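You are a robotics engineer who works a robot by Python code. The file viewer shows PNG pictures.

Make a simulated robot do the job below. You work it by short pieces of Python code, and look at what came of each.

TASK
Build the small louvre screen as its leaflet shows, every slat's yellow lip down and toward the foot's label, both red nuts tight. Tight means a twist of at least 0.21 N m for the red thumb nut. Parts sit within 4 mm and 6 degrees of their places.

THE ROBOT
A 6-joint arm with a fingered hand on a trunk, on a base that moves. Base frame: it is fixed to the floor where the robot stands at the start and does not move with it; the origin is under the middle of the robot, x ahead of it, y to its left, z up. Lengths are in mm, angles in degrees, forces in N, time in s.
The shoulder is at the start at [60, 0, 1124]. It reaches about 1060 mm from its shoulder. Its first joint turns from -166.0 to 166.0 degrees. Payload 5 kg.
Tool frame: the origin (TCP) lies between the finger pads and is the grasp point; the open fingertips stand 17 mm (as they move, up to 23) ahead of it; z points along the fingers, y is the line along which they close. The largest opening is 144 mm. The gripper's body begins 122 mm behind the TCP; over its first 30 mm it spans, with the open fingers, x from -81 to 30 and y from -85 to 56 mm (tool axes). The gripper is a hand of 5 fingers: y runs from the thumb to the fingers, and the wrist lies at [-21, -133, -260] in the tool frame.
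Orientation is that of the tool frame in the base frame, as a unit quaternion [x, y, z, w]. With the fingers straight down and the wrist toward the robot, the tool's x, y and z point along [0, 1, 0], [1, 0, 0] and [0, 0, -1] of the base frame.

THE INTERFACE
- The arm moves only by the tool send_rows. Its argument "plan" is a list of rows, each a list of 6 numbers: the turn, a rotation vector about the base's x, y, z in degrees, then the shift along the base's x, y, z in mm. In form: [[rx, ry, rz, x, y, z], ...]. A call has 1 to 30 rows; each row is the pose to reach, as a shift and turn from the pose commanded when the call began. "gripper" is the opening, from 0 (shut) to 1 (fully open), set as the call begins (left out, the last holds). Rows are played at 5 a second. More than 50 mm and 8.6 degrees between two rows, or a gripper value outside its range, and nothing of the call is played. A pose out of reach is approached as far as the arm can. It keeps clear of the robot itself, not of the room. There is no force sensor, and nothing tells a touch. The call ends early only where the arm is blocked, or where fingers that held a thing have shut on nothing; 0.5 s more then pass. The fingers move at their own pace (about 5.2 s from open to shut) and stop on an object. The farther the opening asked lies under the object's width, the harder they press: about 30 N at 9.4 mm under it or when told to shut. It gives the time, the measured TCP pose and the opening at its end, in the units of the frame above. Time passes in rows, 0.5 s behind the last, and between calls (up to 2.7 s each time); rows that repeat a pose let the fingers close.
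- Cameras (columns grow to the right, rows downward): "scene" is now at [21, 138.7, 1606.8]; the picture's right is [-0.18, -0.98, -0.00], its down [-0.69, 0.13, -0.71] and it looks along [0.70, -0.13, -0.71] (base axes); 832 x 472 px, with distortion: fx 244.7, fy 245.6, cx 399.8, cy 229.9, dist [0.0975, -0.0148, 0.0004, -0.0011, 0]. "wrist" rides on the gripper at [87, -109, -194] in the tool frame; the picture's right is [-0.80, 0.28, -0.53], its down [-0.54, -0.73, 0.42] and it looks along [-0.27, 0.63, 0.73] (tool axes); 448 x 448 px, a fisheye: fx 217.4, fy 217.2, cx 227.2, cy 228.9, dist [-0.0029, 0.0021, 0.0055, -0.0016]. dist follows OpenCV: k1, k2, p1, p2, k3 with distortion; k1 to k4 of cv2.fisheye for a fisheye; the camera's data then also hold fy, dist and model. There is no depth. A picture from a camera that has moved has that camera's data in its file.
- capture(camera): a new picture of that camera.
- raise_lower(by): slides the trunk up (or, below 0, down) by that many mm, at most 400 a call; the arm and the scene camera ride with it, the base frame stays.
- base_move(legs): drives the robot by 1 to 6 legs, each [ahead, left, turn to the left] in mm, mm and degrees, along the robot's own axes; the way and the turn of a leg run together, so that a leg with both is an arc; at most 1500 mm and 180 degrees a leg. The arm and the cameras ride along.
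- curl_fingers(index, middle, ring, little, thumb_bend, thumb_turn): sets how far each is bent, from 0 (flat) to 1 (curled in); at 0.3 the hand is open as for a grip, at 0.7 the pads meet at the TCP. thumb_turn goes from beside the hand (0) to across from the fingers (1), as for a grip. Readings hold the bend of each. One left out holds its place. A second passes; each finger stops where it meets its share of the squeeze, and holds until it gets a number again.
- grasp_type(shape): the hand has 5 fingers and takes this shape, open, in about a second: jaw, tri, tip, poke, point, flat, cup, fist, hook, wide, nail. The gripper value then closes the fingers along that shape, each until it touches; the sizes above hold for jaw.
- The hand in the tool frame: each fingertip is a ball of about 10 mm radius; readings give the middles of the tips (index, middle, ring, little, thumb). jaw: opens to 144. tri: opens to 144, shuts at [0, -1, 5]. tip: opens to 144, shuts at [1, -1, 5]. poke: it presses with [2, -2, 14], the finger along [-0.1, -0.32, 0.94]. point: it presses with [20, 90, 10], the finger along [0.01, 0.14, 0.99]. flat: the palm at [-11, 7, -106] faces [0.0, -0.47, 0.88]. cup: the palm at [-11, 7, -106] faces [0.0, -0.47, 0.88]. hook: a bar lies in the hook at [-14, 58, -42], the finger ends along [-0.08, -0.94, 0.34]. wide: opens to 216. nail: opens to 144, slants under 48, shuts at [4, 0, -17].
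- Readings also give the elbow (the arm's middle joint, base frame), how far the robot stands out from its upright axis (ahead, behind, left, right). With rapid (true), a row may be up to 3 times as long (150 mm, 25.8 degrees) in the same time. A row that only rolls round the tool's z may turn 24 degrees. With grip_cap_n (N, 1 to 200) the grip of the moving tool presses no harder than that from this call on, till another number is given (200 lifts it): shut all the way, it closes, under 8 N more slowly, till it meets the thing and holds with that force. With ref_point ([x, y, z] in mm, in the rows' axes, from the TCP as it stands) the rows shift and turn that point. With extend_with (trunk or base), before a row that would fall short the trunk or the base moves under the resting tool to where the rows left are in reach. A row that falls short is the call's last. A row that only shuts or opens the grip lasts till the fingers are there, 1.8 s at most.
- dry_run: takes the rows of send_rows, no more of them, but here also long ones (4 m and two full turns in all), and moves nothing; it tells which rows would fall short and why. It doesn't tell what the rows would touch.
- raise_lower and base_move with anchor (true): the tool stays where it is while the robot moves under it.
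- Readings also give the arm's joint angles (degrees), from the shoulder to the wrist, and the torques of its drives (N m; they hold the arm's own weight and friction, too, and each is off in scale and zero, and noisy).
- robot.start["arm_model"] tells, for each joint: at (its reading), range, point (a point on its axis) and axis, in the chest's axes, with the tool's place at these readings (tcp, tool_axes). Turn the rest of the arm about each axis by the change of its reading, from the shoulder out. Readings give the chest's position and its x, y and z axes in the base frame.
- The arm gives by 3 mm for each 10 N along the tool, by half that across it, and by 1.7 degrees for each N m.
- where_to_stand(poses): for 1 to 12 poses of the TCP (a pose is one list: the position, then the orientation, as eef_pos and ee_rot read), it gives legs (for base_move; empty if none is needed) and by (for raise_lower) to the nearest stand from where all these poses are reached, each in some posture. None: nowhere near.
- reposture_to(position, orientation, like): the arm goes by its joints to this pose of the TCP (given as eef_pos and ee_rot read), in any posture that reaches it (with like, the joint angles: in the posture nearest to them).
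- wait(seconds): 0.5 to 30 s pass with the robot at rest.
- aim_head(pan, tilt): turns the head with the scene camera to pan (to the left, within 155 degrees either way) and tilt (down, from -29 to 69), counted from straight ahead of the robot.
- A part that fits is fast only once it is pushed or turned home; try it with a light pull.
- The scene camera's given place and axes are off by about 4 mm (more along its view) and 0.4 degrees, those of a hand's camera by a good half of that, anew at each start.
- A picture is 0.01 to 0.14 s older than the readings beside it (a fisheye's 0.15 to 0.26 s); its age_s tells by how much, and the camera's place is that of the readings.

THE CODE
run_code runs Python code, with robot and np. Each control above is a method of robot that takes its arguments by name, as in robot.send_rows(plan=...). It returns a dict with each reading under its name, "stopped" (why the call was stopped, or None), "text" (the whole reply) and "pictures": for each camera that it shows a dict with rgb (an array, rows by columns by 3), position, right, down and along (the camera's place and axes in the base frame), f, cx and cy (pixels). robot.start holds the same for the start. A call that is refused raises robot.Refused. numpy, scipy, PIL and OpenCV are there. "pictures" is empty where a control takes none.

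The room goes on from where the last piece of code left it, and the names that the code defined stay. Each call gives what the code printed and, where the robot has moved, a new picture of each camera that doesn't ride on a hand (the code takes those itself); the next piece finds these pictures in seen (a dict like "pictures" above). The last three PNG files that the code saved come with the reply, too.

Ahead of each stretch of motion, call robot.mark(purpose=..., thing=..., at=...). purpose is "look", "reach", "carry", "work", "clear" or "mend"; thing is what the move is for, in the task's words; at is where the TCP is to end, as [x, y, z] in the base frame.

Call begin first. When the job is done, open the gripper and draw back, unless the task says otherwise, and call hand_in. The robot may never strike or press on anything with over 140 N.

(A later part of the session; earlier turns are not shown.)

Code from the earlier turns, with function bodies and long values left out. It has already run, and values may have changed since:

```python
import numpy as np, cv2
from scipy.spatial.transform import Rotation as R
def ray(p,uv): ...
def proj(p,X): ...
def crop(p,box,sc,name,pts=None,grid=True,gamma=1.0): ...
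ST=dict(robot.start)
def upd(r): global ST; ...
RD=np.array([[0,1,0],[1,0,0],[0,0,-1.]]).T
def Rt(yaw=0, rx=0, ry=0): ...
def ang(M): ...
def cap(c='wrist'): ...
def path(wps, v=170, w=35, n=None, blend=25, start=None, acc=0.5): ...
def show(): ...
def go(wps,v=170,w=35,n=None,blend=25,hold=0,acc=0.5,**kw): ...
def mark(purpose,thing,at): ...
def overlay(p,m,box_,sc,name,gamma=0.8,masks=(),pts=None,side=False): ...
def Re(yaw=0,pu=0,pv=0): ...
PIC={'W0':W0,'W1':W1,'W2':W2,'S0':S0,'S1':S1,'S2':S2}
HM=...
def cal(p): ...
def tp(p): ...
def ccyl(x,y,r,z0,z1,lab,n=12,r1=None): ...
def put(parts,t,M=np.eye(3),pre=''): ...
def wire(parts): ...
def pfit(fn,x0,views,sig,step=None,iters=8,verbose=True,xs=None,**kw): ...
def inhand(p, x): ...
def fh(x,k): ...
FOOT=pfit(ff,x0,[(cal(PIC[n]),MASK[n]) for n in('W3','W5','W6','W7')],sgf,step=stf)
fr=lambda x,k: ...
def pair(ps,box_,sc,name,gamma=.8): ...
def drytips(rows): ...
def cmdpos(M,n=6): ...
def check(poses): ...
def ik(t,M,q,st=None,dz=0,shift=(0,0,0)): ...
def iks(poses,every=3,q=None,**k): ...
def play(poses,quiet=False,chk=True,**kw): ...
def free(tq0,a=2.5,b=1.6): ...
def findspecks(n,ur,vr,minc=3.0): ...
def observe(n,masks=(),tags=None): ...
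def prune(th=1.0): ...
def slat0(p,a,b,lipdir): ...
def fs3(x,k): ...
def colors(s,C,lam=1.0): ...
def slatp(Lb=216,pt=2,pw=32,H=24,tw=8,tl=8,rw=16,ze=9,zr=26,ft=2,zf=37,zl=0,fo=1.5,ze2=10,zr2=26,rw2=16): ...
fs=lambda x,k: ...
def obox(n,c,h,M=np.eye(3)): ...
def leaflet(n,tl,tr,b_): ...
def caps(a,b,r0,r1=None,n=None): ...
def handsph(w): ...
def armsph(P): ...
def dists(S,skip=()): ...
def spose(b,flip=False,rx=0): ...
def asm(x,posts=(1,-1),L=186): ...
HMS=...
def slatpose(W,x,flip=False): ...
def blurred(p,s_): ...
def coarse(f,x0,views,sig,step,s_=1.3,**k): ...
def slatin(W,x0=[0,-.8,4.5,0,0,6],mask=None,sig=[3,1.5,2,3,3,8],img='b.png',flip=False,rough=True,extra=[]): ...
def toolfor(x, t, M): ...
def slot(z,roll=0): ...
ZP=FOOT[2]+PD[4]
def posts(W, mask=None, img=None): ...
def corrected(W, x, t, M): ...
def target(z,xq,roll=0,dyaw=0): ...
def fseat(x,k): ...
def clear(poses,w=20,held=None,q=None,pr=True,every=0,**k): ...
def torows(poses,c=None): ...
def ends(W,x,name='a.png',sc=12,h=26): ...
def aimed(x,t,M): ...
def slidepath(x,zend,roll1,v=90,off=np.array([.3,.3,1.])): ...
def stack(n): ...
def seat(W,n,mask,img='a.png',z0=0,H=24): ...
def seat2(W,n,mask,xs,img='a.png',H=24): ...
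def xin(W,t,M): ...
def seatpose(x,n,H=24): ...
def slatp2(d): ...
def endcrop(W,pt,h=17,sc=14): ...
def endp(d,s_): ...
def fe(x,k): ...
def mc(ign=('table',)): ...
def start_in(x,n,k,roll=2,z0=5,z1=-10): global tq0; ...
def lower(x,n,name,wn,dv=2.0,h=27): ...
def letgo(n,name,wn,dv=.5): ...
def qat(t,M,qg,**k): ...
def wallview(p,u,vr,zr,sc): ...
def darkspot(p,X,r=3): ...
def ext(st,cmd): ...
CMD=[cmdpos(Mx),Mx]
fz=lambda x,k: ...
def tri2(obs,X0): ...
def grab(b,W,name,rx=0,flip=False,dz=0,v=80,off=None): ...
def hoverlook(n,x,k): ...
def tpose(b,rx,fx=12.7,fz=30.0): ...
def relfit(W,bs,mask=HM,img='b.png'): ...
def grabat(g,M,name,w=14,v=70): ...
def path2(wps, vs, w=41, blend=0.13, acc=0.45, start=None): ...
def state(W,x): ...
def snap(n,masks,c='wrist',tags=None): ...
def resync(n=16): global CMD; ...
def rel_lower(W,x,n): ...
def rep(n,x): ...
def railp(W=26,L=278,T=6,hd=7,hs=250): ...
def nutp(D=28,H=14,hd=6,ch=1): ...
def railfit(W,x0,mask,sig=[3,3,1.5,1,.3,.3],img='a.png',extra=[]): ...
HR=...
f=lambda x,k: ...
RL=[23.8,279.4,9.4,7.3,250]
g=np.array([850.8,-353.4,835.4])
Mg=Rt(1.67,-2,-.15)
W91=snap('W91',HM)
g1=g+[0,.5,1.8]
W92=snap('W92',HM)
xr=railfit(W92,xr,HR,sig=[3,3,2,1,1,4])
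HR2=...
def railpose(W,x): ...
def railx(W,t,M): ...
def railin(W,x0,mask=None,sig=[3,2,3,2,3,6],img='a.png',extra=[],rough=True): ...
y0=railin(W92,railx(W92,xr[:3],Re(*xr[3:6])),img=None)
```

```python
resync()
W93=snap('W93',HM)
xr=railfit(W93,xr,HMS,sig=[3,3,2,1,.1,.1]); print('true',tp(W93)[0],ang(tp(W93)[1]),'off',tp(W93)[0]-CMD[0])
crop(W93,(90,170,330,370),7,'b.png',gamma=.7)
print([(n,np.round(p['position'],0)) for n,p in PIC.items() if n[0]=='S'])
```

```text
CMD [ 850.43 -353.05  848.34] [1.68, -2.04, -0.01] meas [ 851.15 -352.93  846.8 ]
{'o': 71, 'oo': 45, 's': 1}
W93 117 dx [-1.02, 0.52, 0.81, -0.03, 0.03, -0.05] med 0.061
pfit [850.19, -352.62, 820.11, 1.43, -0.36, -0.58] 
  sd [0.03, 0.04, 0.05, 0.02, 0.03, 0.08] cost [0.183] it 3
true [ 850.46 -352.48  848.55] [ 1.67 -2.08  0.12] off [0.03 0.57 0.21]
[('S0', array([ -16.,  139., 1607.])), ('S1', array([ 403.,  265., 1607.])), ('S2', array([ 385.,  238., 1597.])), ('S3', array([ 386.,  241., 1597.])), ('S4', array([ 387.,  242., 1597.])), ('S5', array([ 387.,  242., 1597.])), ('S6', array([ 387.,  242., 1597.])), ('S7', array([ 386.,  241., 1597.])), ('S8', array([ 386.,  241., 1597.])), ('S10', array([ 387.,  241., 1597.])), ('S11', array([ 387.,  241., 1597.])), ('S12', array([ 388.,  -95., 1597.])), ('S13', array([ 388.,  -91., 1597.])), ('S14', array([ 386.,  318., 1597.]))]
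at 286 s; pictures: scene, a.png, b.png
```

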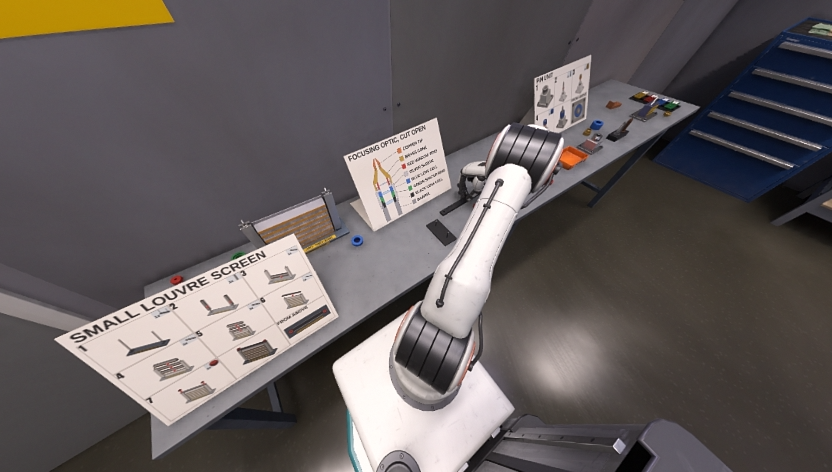

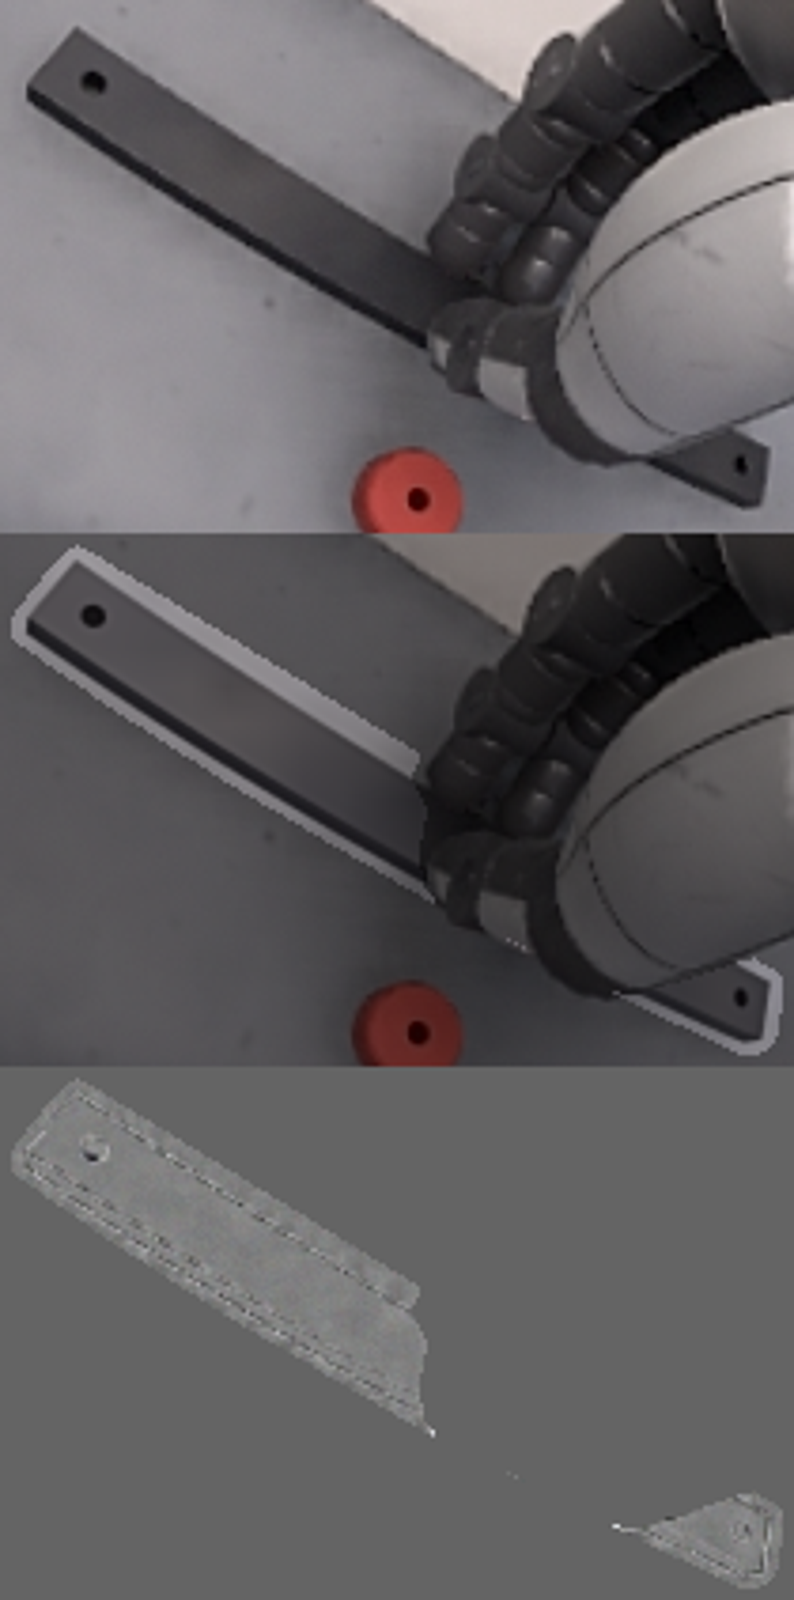

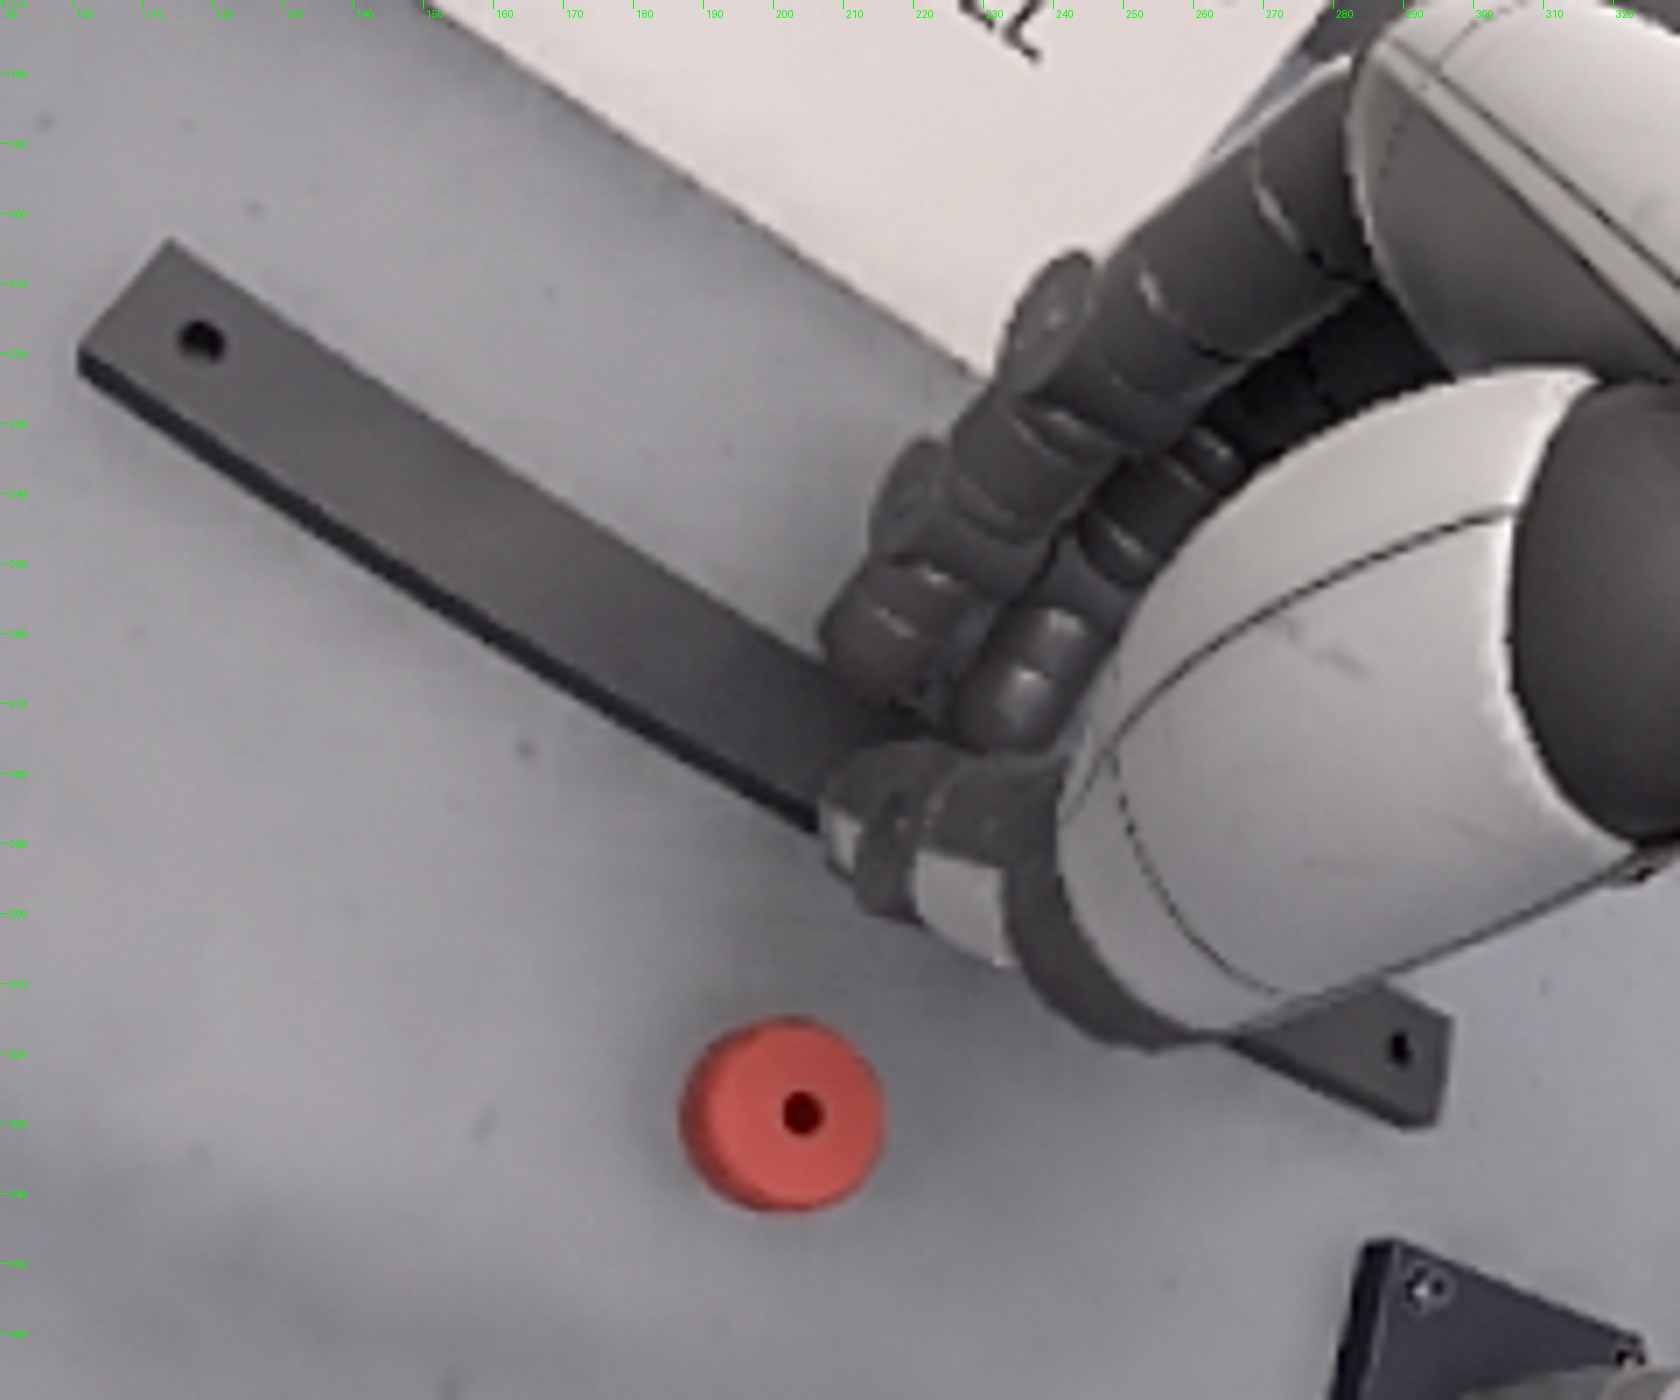

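```python
mark('mend','top rail',[850.5,-357,816])
go([(np.array([848,-357,880.]),Rt(1.6,0,0))],v=90,acc=.3)
r=upd(robot.grasp_type(shape='nail')); show()
c0=[CMD[0].copy(),CMD[1].copy()]
ps=[(c0[0],c0[1])]*2+path([(np.array([850.3,-357,858.]),None)],v=40,acc=.3)
play(ps,gripper=35/144)
W94=snap('W94',HM)
crop(W94,(90,150,340,370),7,'b.png',gamma=.7)
```

```text
t 287.6 pos [ 849.22 -356.56  880.1 ] ang [1.76, -0.39, 0.13] cmd [ 848. -357.  880.] [1.6, 0.0, 0.0] w 0.1 stop None
  q [64.6, 46.7, 0.0, 77.6, 31.4, 58.2, -111.8] tq [1.89, -35.23, 0.14, -16.92, 1.56, 0.78, -0.25] chest z 1124.7
  tips [[11.9, 7.4, 4.9], [-12.7, 5.9, 4.9], [-34.5, -8.0, -87.1], [-52.4, -10.5, -95.1], [-0.7, -7.3, 4.5]] [0.7, 0.71, 0.99, 1.0, 0.7, 1.0]
t 288.5 pos [ 849.12 -356.58  880.1 ] ang [1.76, -0.39, 0.13] cmd [ 848. -357.  880.] [1.6, 0.0, 0.0] w 134.4 stop None
  q [64.6, 46.7, 0.0, 77.6, 31.4, 58.2, -111.8] tq [1.93, -36.26, 0.65, -16.51, 1.66, 0.82, -0.27] chest z 1124.7
  tips [[1.7, 73.9, 6.1], [-13.2, -5.8, -65.5], [-35.1, -10.7, -79.9], [-51.1, -12.6, -88.8], [0.5, -76.8, 4.4]] [0.33, 0.92, 0.96, 0.97, 0.33, 0.98]
t 292.1 pos [ 851.76 -356.39  856.4 ] ang [1.76, -0.39, 0.13] cmd [ 850.3 -357.   858. ] [1.6, 0.0, 0.0] w 35.1 stop None
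  q [64.4, 49.0, 0.0, 77.1, 33.1, 56.6, -112.9] tq [1.71, -36.5, -0.01, -16.26, 1.79, 0.72, -0.35] chest z 1124.7
  tips [[2.7, 26.5, -16.6], [-12.1, -5.9, -66.4], [-35.2, -10.2, -79.0], [-52.0, -11.2, -87.1], [2.5, -29.5, -17.7]] [0.71, 0.93, 0.95, 0.96, 0.48, 1.0]
{'o': 71, 'oo': 43, 's': 1}
W94 115 dx [0.19, -0.2, -0.33, 0.01, -0.02, -0.0] med 0.058
at 292 s; pictures: scene, b.png
```

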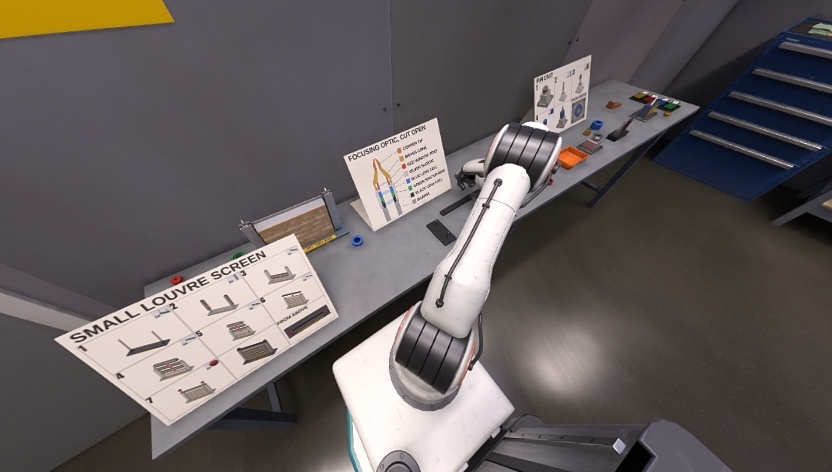

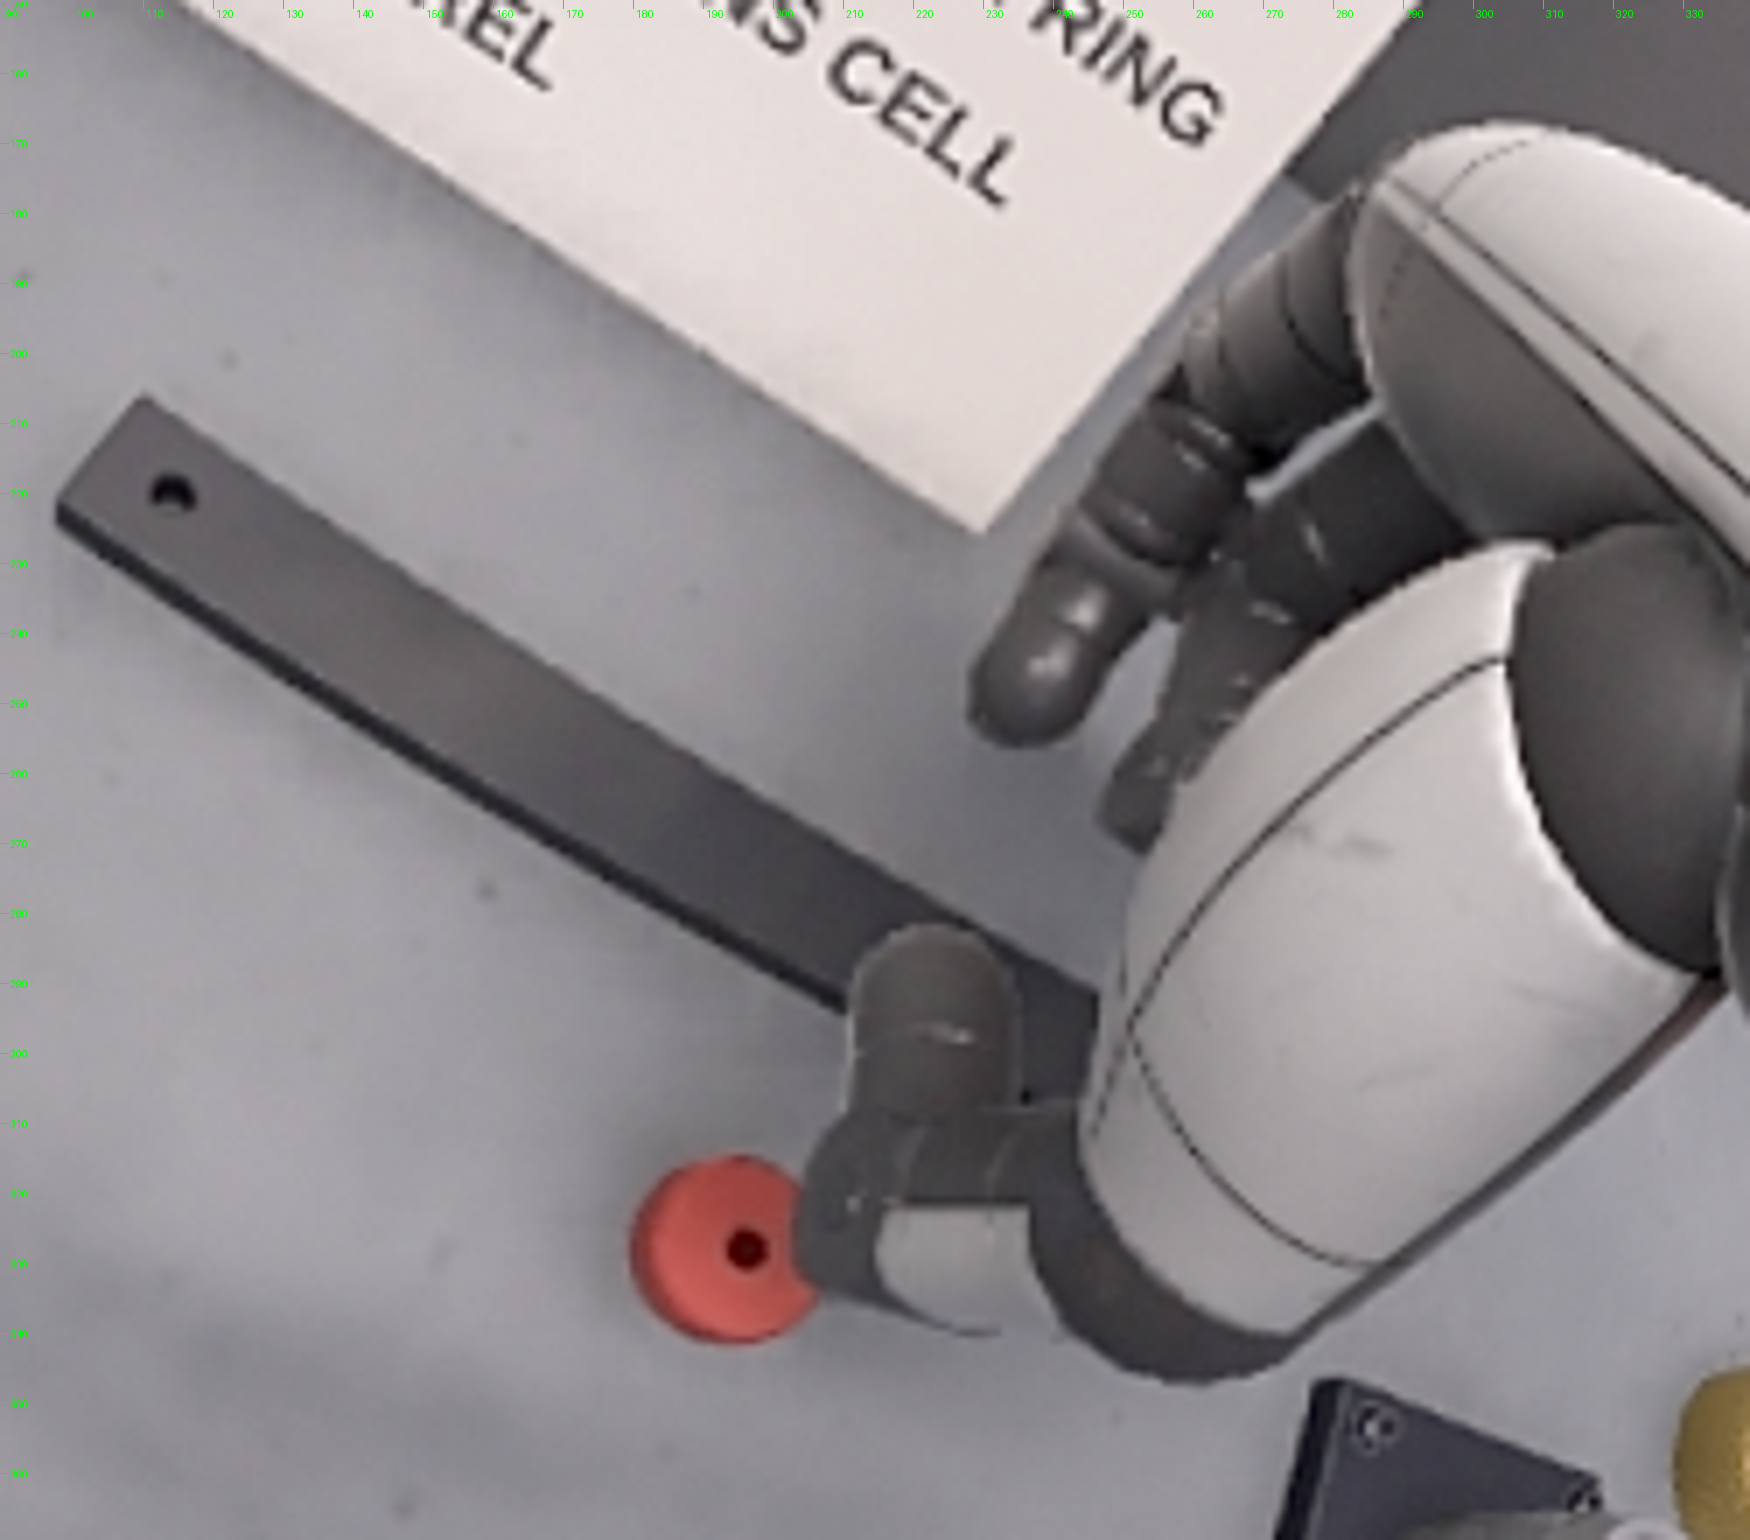

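```python
HN=[[(226,250),(232,230),(250,200),(290,165),(448,240),(448,400),(350,300),(335,296),(310,320),(278,343),(262,349),(245,346),(230,342),(205,335),(201,322),(208,308),(209,290),(215,281),(226,279),(234,286),(237,305),(243,305),(244,280),(250,273),(244,265),(236,258)]]
xr=railfit(W94,xr,HN,sig=[3,3,.3,1,.02,.1]); tt,Mt=tp(W94); print('true',tt,ang(Mt),'off',tt-CMD[0])
c=cal(W94)
def onx(px,x):
    o=Mt.T@(np.array(c['position'])-tt); d=Mt.T@np.ravel(ray(c,np.array([px],float))); return o+d*(x-o[0])/d[0]
for nm,px,x in(('tip middle',(223,292),2.5),('distal mid',(223,305),3),('IP axis side',(211.5,321.5),14),('IP axis side',(211.5,321.5),17),('IP centre',(219,323),4),('index tip',(236,247.5),2.7)):
    print(nm,onx(px,x).round(1))
print(proj(c,np.array(ST['fingertips'])@Mt.T+tt))
S15=cap('scene'); PIC['S15']=S15; c_=proj(S15,tt+[0,0,30]).astype(int); crop(S15,(c_[0]-35,c_[1]-30,c_[0]+35,c_[1]+30),20,'b.png',gamma=.6)
```

```text
pfit [850.31, -352.41, 819.79, 1.41, -0.36, -0.59] 
  sd [0.05, 0.04, 0.09, 0.02, 0.02, 0.08] cost [0.164] it 3
true [ 851.5  -356.52  856.67] [ 1.7  -0.45  0.22] off [ 1.2   0.48 -1.33]
tip middle [  2.5 -27.1 -17.8]
distal mid [  3.  -42.5 -27.3]
IP axis side [ 14.  -64.1 -39.6]
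IP axis side [ 17.  -65.9 -46. ]
IP centre [  4.  -60.6 -32.7]
index tip [  2.7  28.2 -13.8]
[[237.06 247.84]
 [274.49 265.55]
 [302.81 277.79]
 [321.71 284.37]
 [222.17 294.27]]
at 292 s; pictures: a.png, b.png
```

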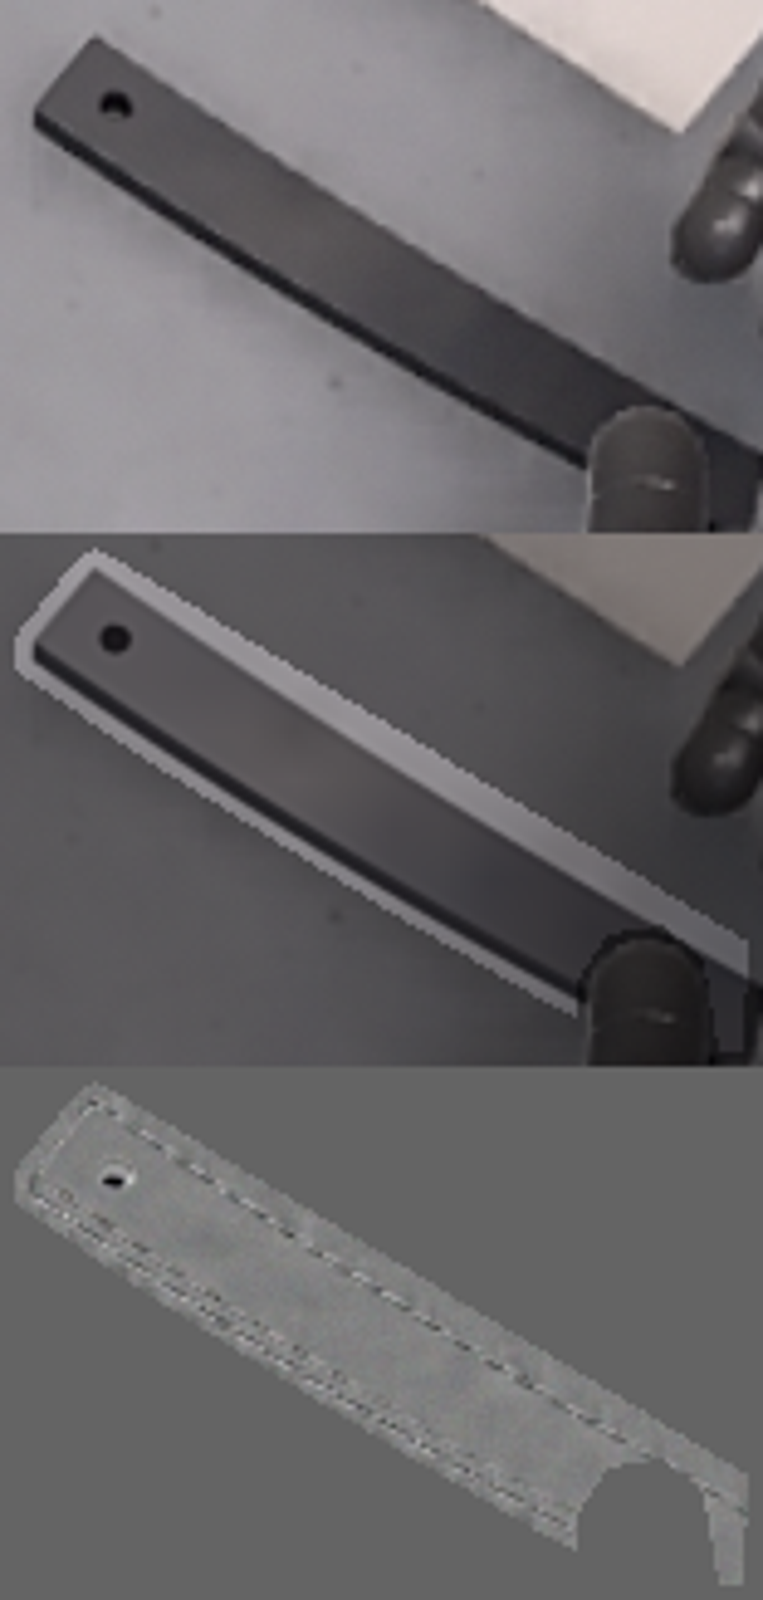

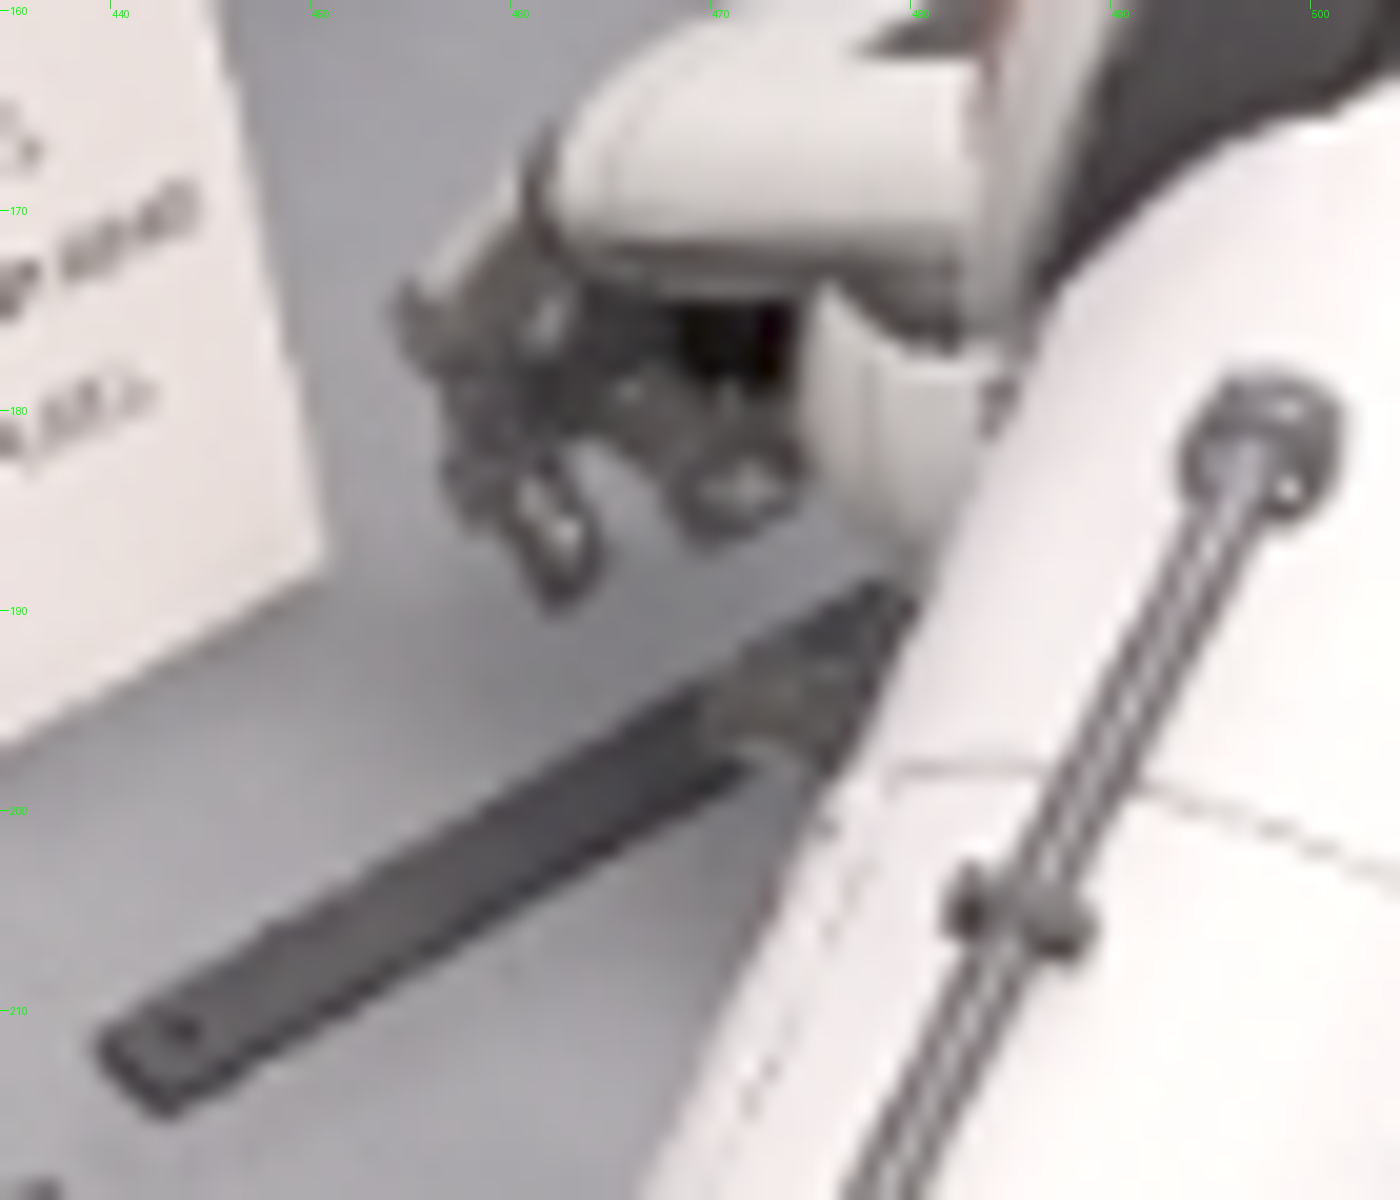

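```python
OFF=np.array([1.2,.4,-1.3]); Mg=Rt(1.4,0,-.2)
go([(np.array([852.8,-355.5,828])-OFF,Mg),(np.array([853.2,-355.5,821])-OFF,Mg),(np.array([854.8,-355.5,817.5])-OFF,Mg)],v=50,acc=.5,blend=2,gripper=31/144)
W95=snap('W95',HN)
xr=railfit(W95,xr,HN,sig=[3,3,.3,1,.02,.1],img=None); tt,Mt=tp(W95); print('true',tt,ang(Mt),'off',tt-CMD[0])
crop(W95,(90,150,340,370),7,'b.png',gamma=.7)
```

```text
t 293.9 pos [ 855.13 -356.21  822.3 ] ang [1.35, 0.32, -0.04] cmd [ 853.6 -355.9  818.8] [1.4, 0.0, -0.2] w 29.8 stop None
  q [63.8, 52.2, 0.0, 76.6, 34.9, 53.5, -113.4] tq [1.85, -33.61, 0.13, -14.06, 0.98, 0.33, -0.34] chest z 1124.8
  tips [[2.3, 25.9, -15.5], [-12.1, -5.9, -66.4], [-35.2, -10.4, -77.9], [-51.4, -12.4, -88.2], [3.4, -26.2, -17.7]] [0.71, 0.93, 0.95, 0.96, 0.48, 1.0]
{'o': 55, 'oo': 34}
W95 89 dx [-1.02, -0.48, -1.16, 0.1, 0.07, -0.01] med 0.068
pfit [850.35, -352.56, 820.03, 1.45, -0.37, -0.56] 
  sd [0.03, 0.03, 0.04, 0.01, 0.02, 0.07] cost [0.176] it 1
true [ 853.54 -355.6   822.95] [1.34 0.35 0.  ] off [-0.06  0.3   4.15]
at 294 s; pictures: scene, b.png
```

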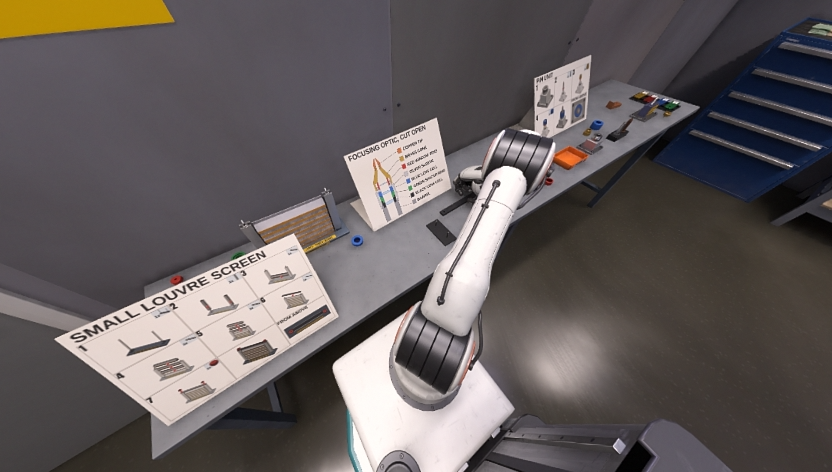

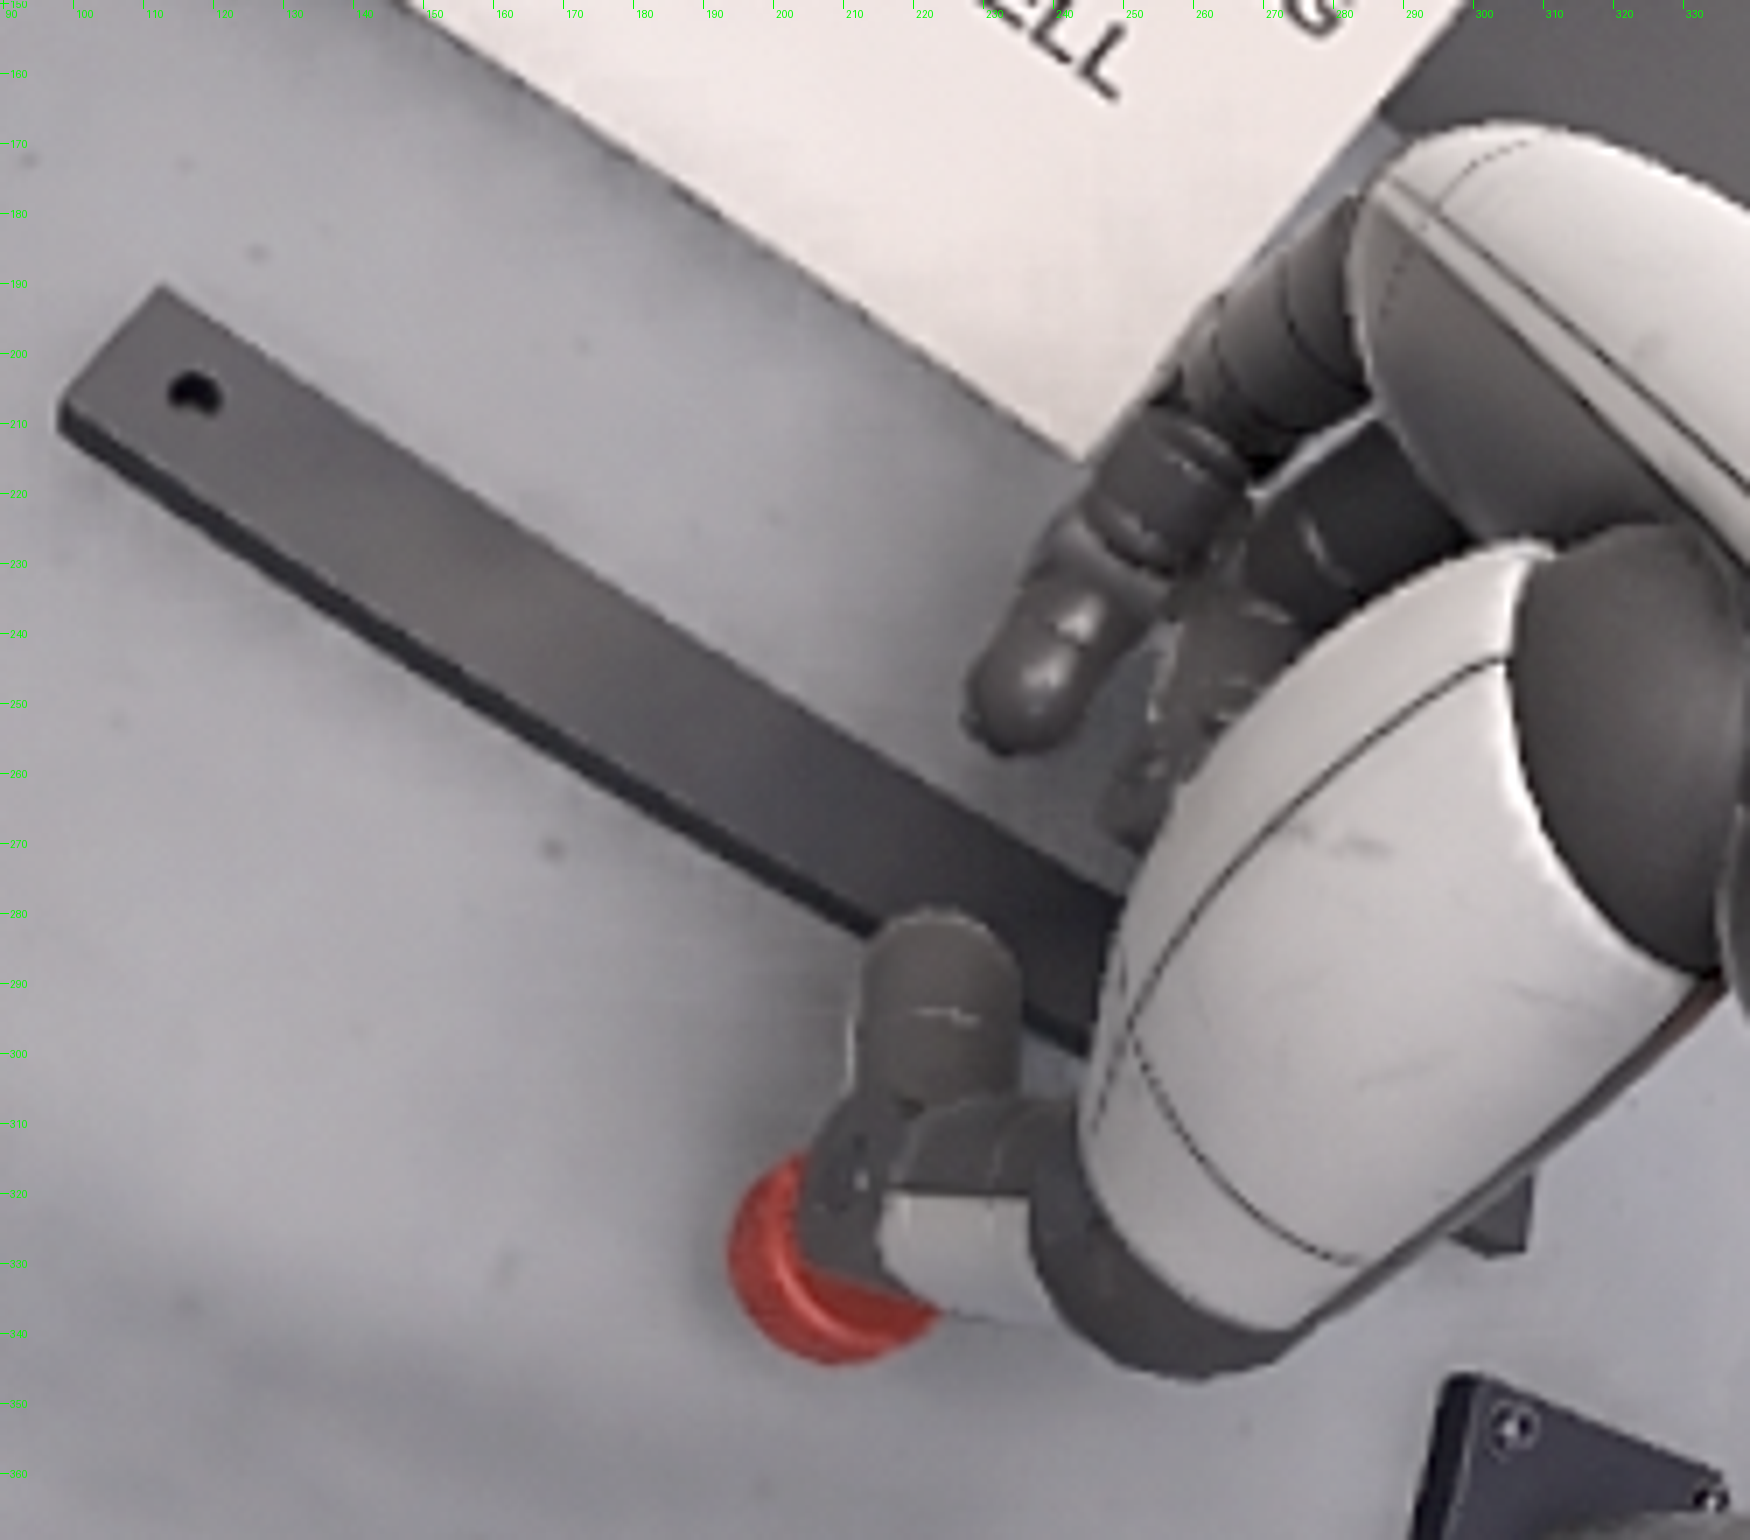

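```python
def nutp(D=28.6,H=16.5,hd=6.4,ch=1.4,T=10,Db=13):
    P=[ccyl(0,0,D/2,H-T,H-ch,'n',n=24),ccyl(0,0,D/2,H-ch,H,'c',n=24,r1=D/2-ch),ccyl(0,0,Db/2,0,H-T,'b',n=12)]
    q=ccyl(0,0,hd/2,H-.5,H+.01,'h'); q['lab']=['h']*14; P.append(q); return P
vw=[(cal(PIC[n]),m) for n,m in(('W90',HR),('W91',HR),('W92',HR2),('W93',HMS),('W38',[]),('W39',[]))]
offs=[np.zeros(3)]*4+[np.array([.2,-1.1,1.2]),np.array([0,.4,.8])]
f=lambda x,k: put(nutp(*x[2:7]),np.array([x[0],x[1],820.2])+offs[k],Re(0),'N')
xn=pfit(f,[791,-358,28.6,16.5,6.4,1.4,10],vw,[3,3,2,3,1,1,2],iters=14)
overlay(cal(W95),wire(f(xn,0)),(180,270,260,360),11,'a.png',gamma=.7,side=True)
S15=cap('scene'); c_=proj(S15,tt+[0,0,30]).astype(int); crop(S15,(c_[0]-35,c_[1]-30,c_[0]+35,c_[1]+30),20,'b.png',gamma=.6)
```

```text
pfit [790.35, -357.89, 28.51, 17.58, 6.48, 1.49, 10.1] 
  sd [0.01, 0.01, 0.03, 0.03, 0.03, 0.02, 0.08] cost [0.332, 0.311, 0.321, 0.307, 0.495, 0.473] it 5
at 294 s; pictures: a.png, b.png
```

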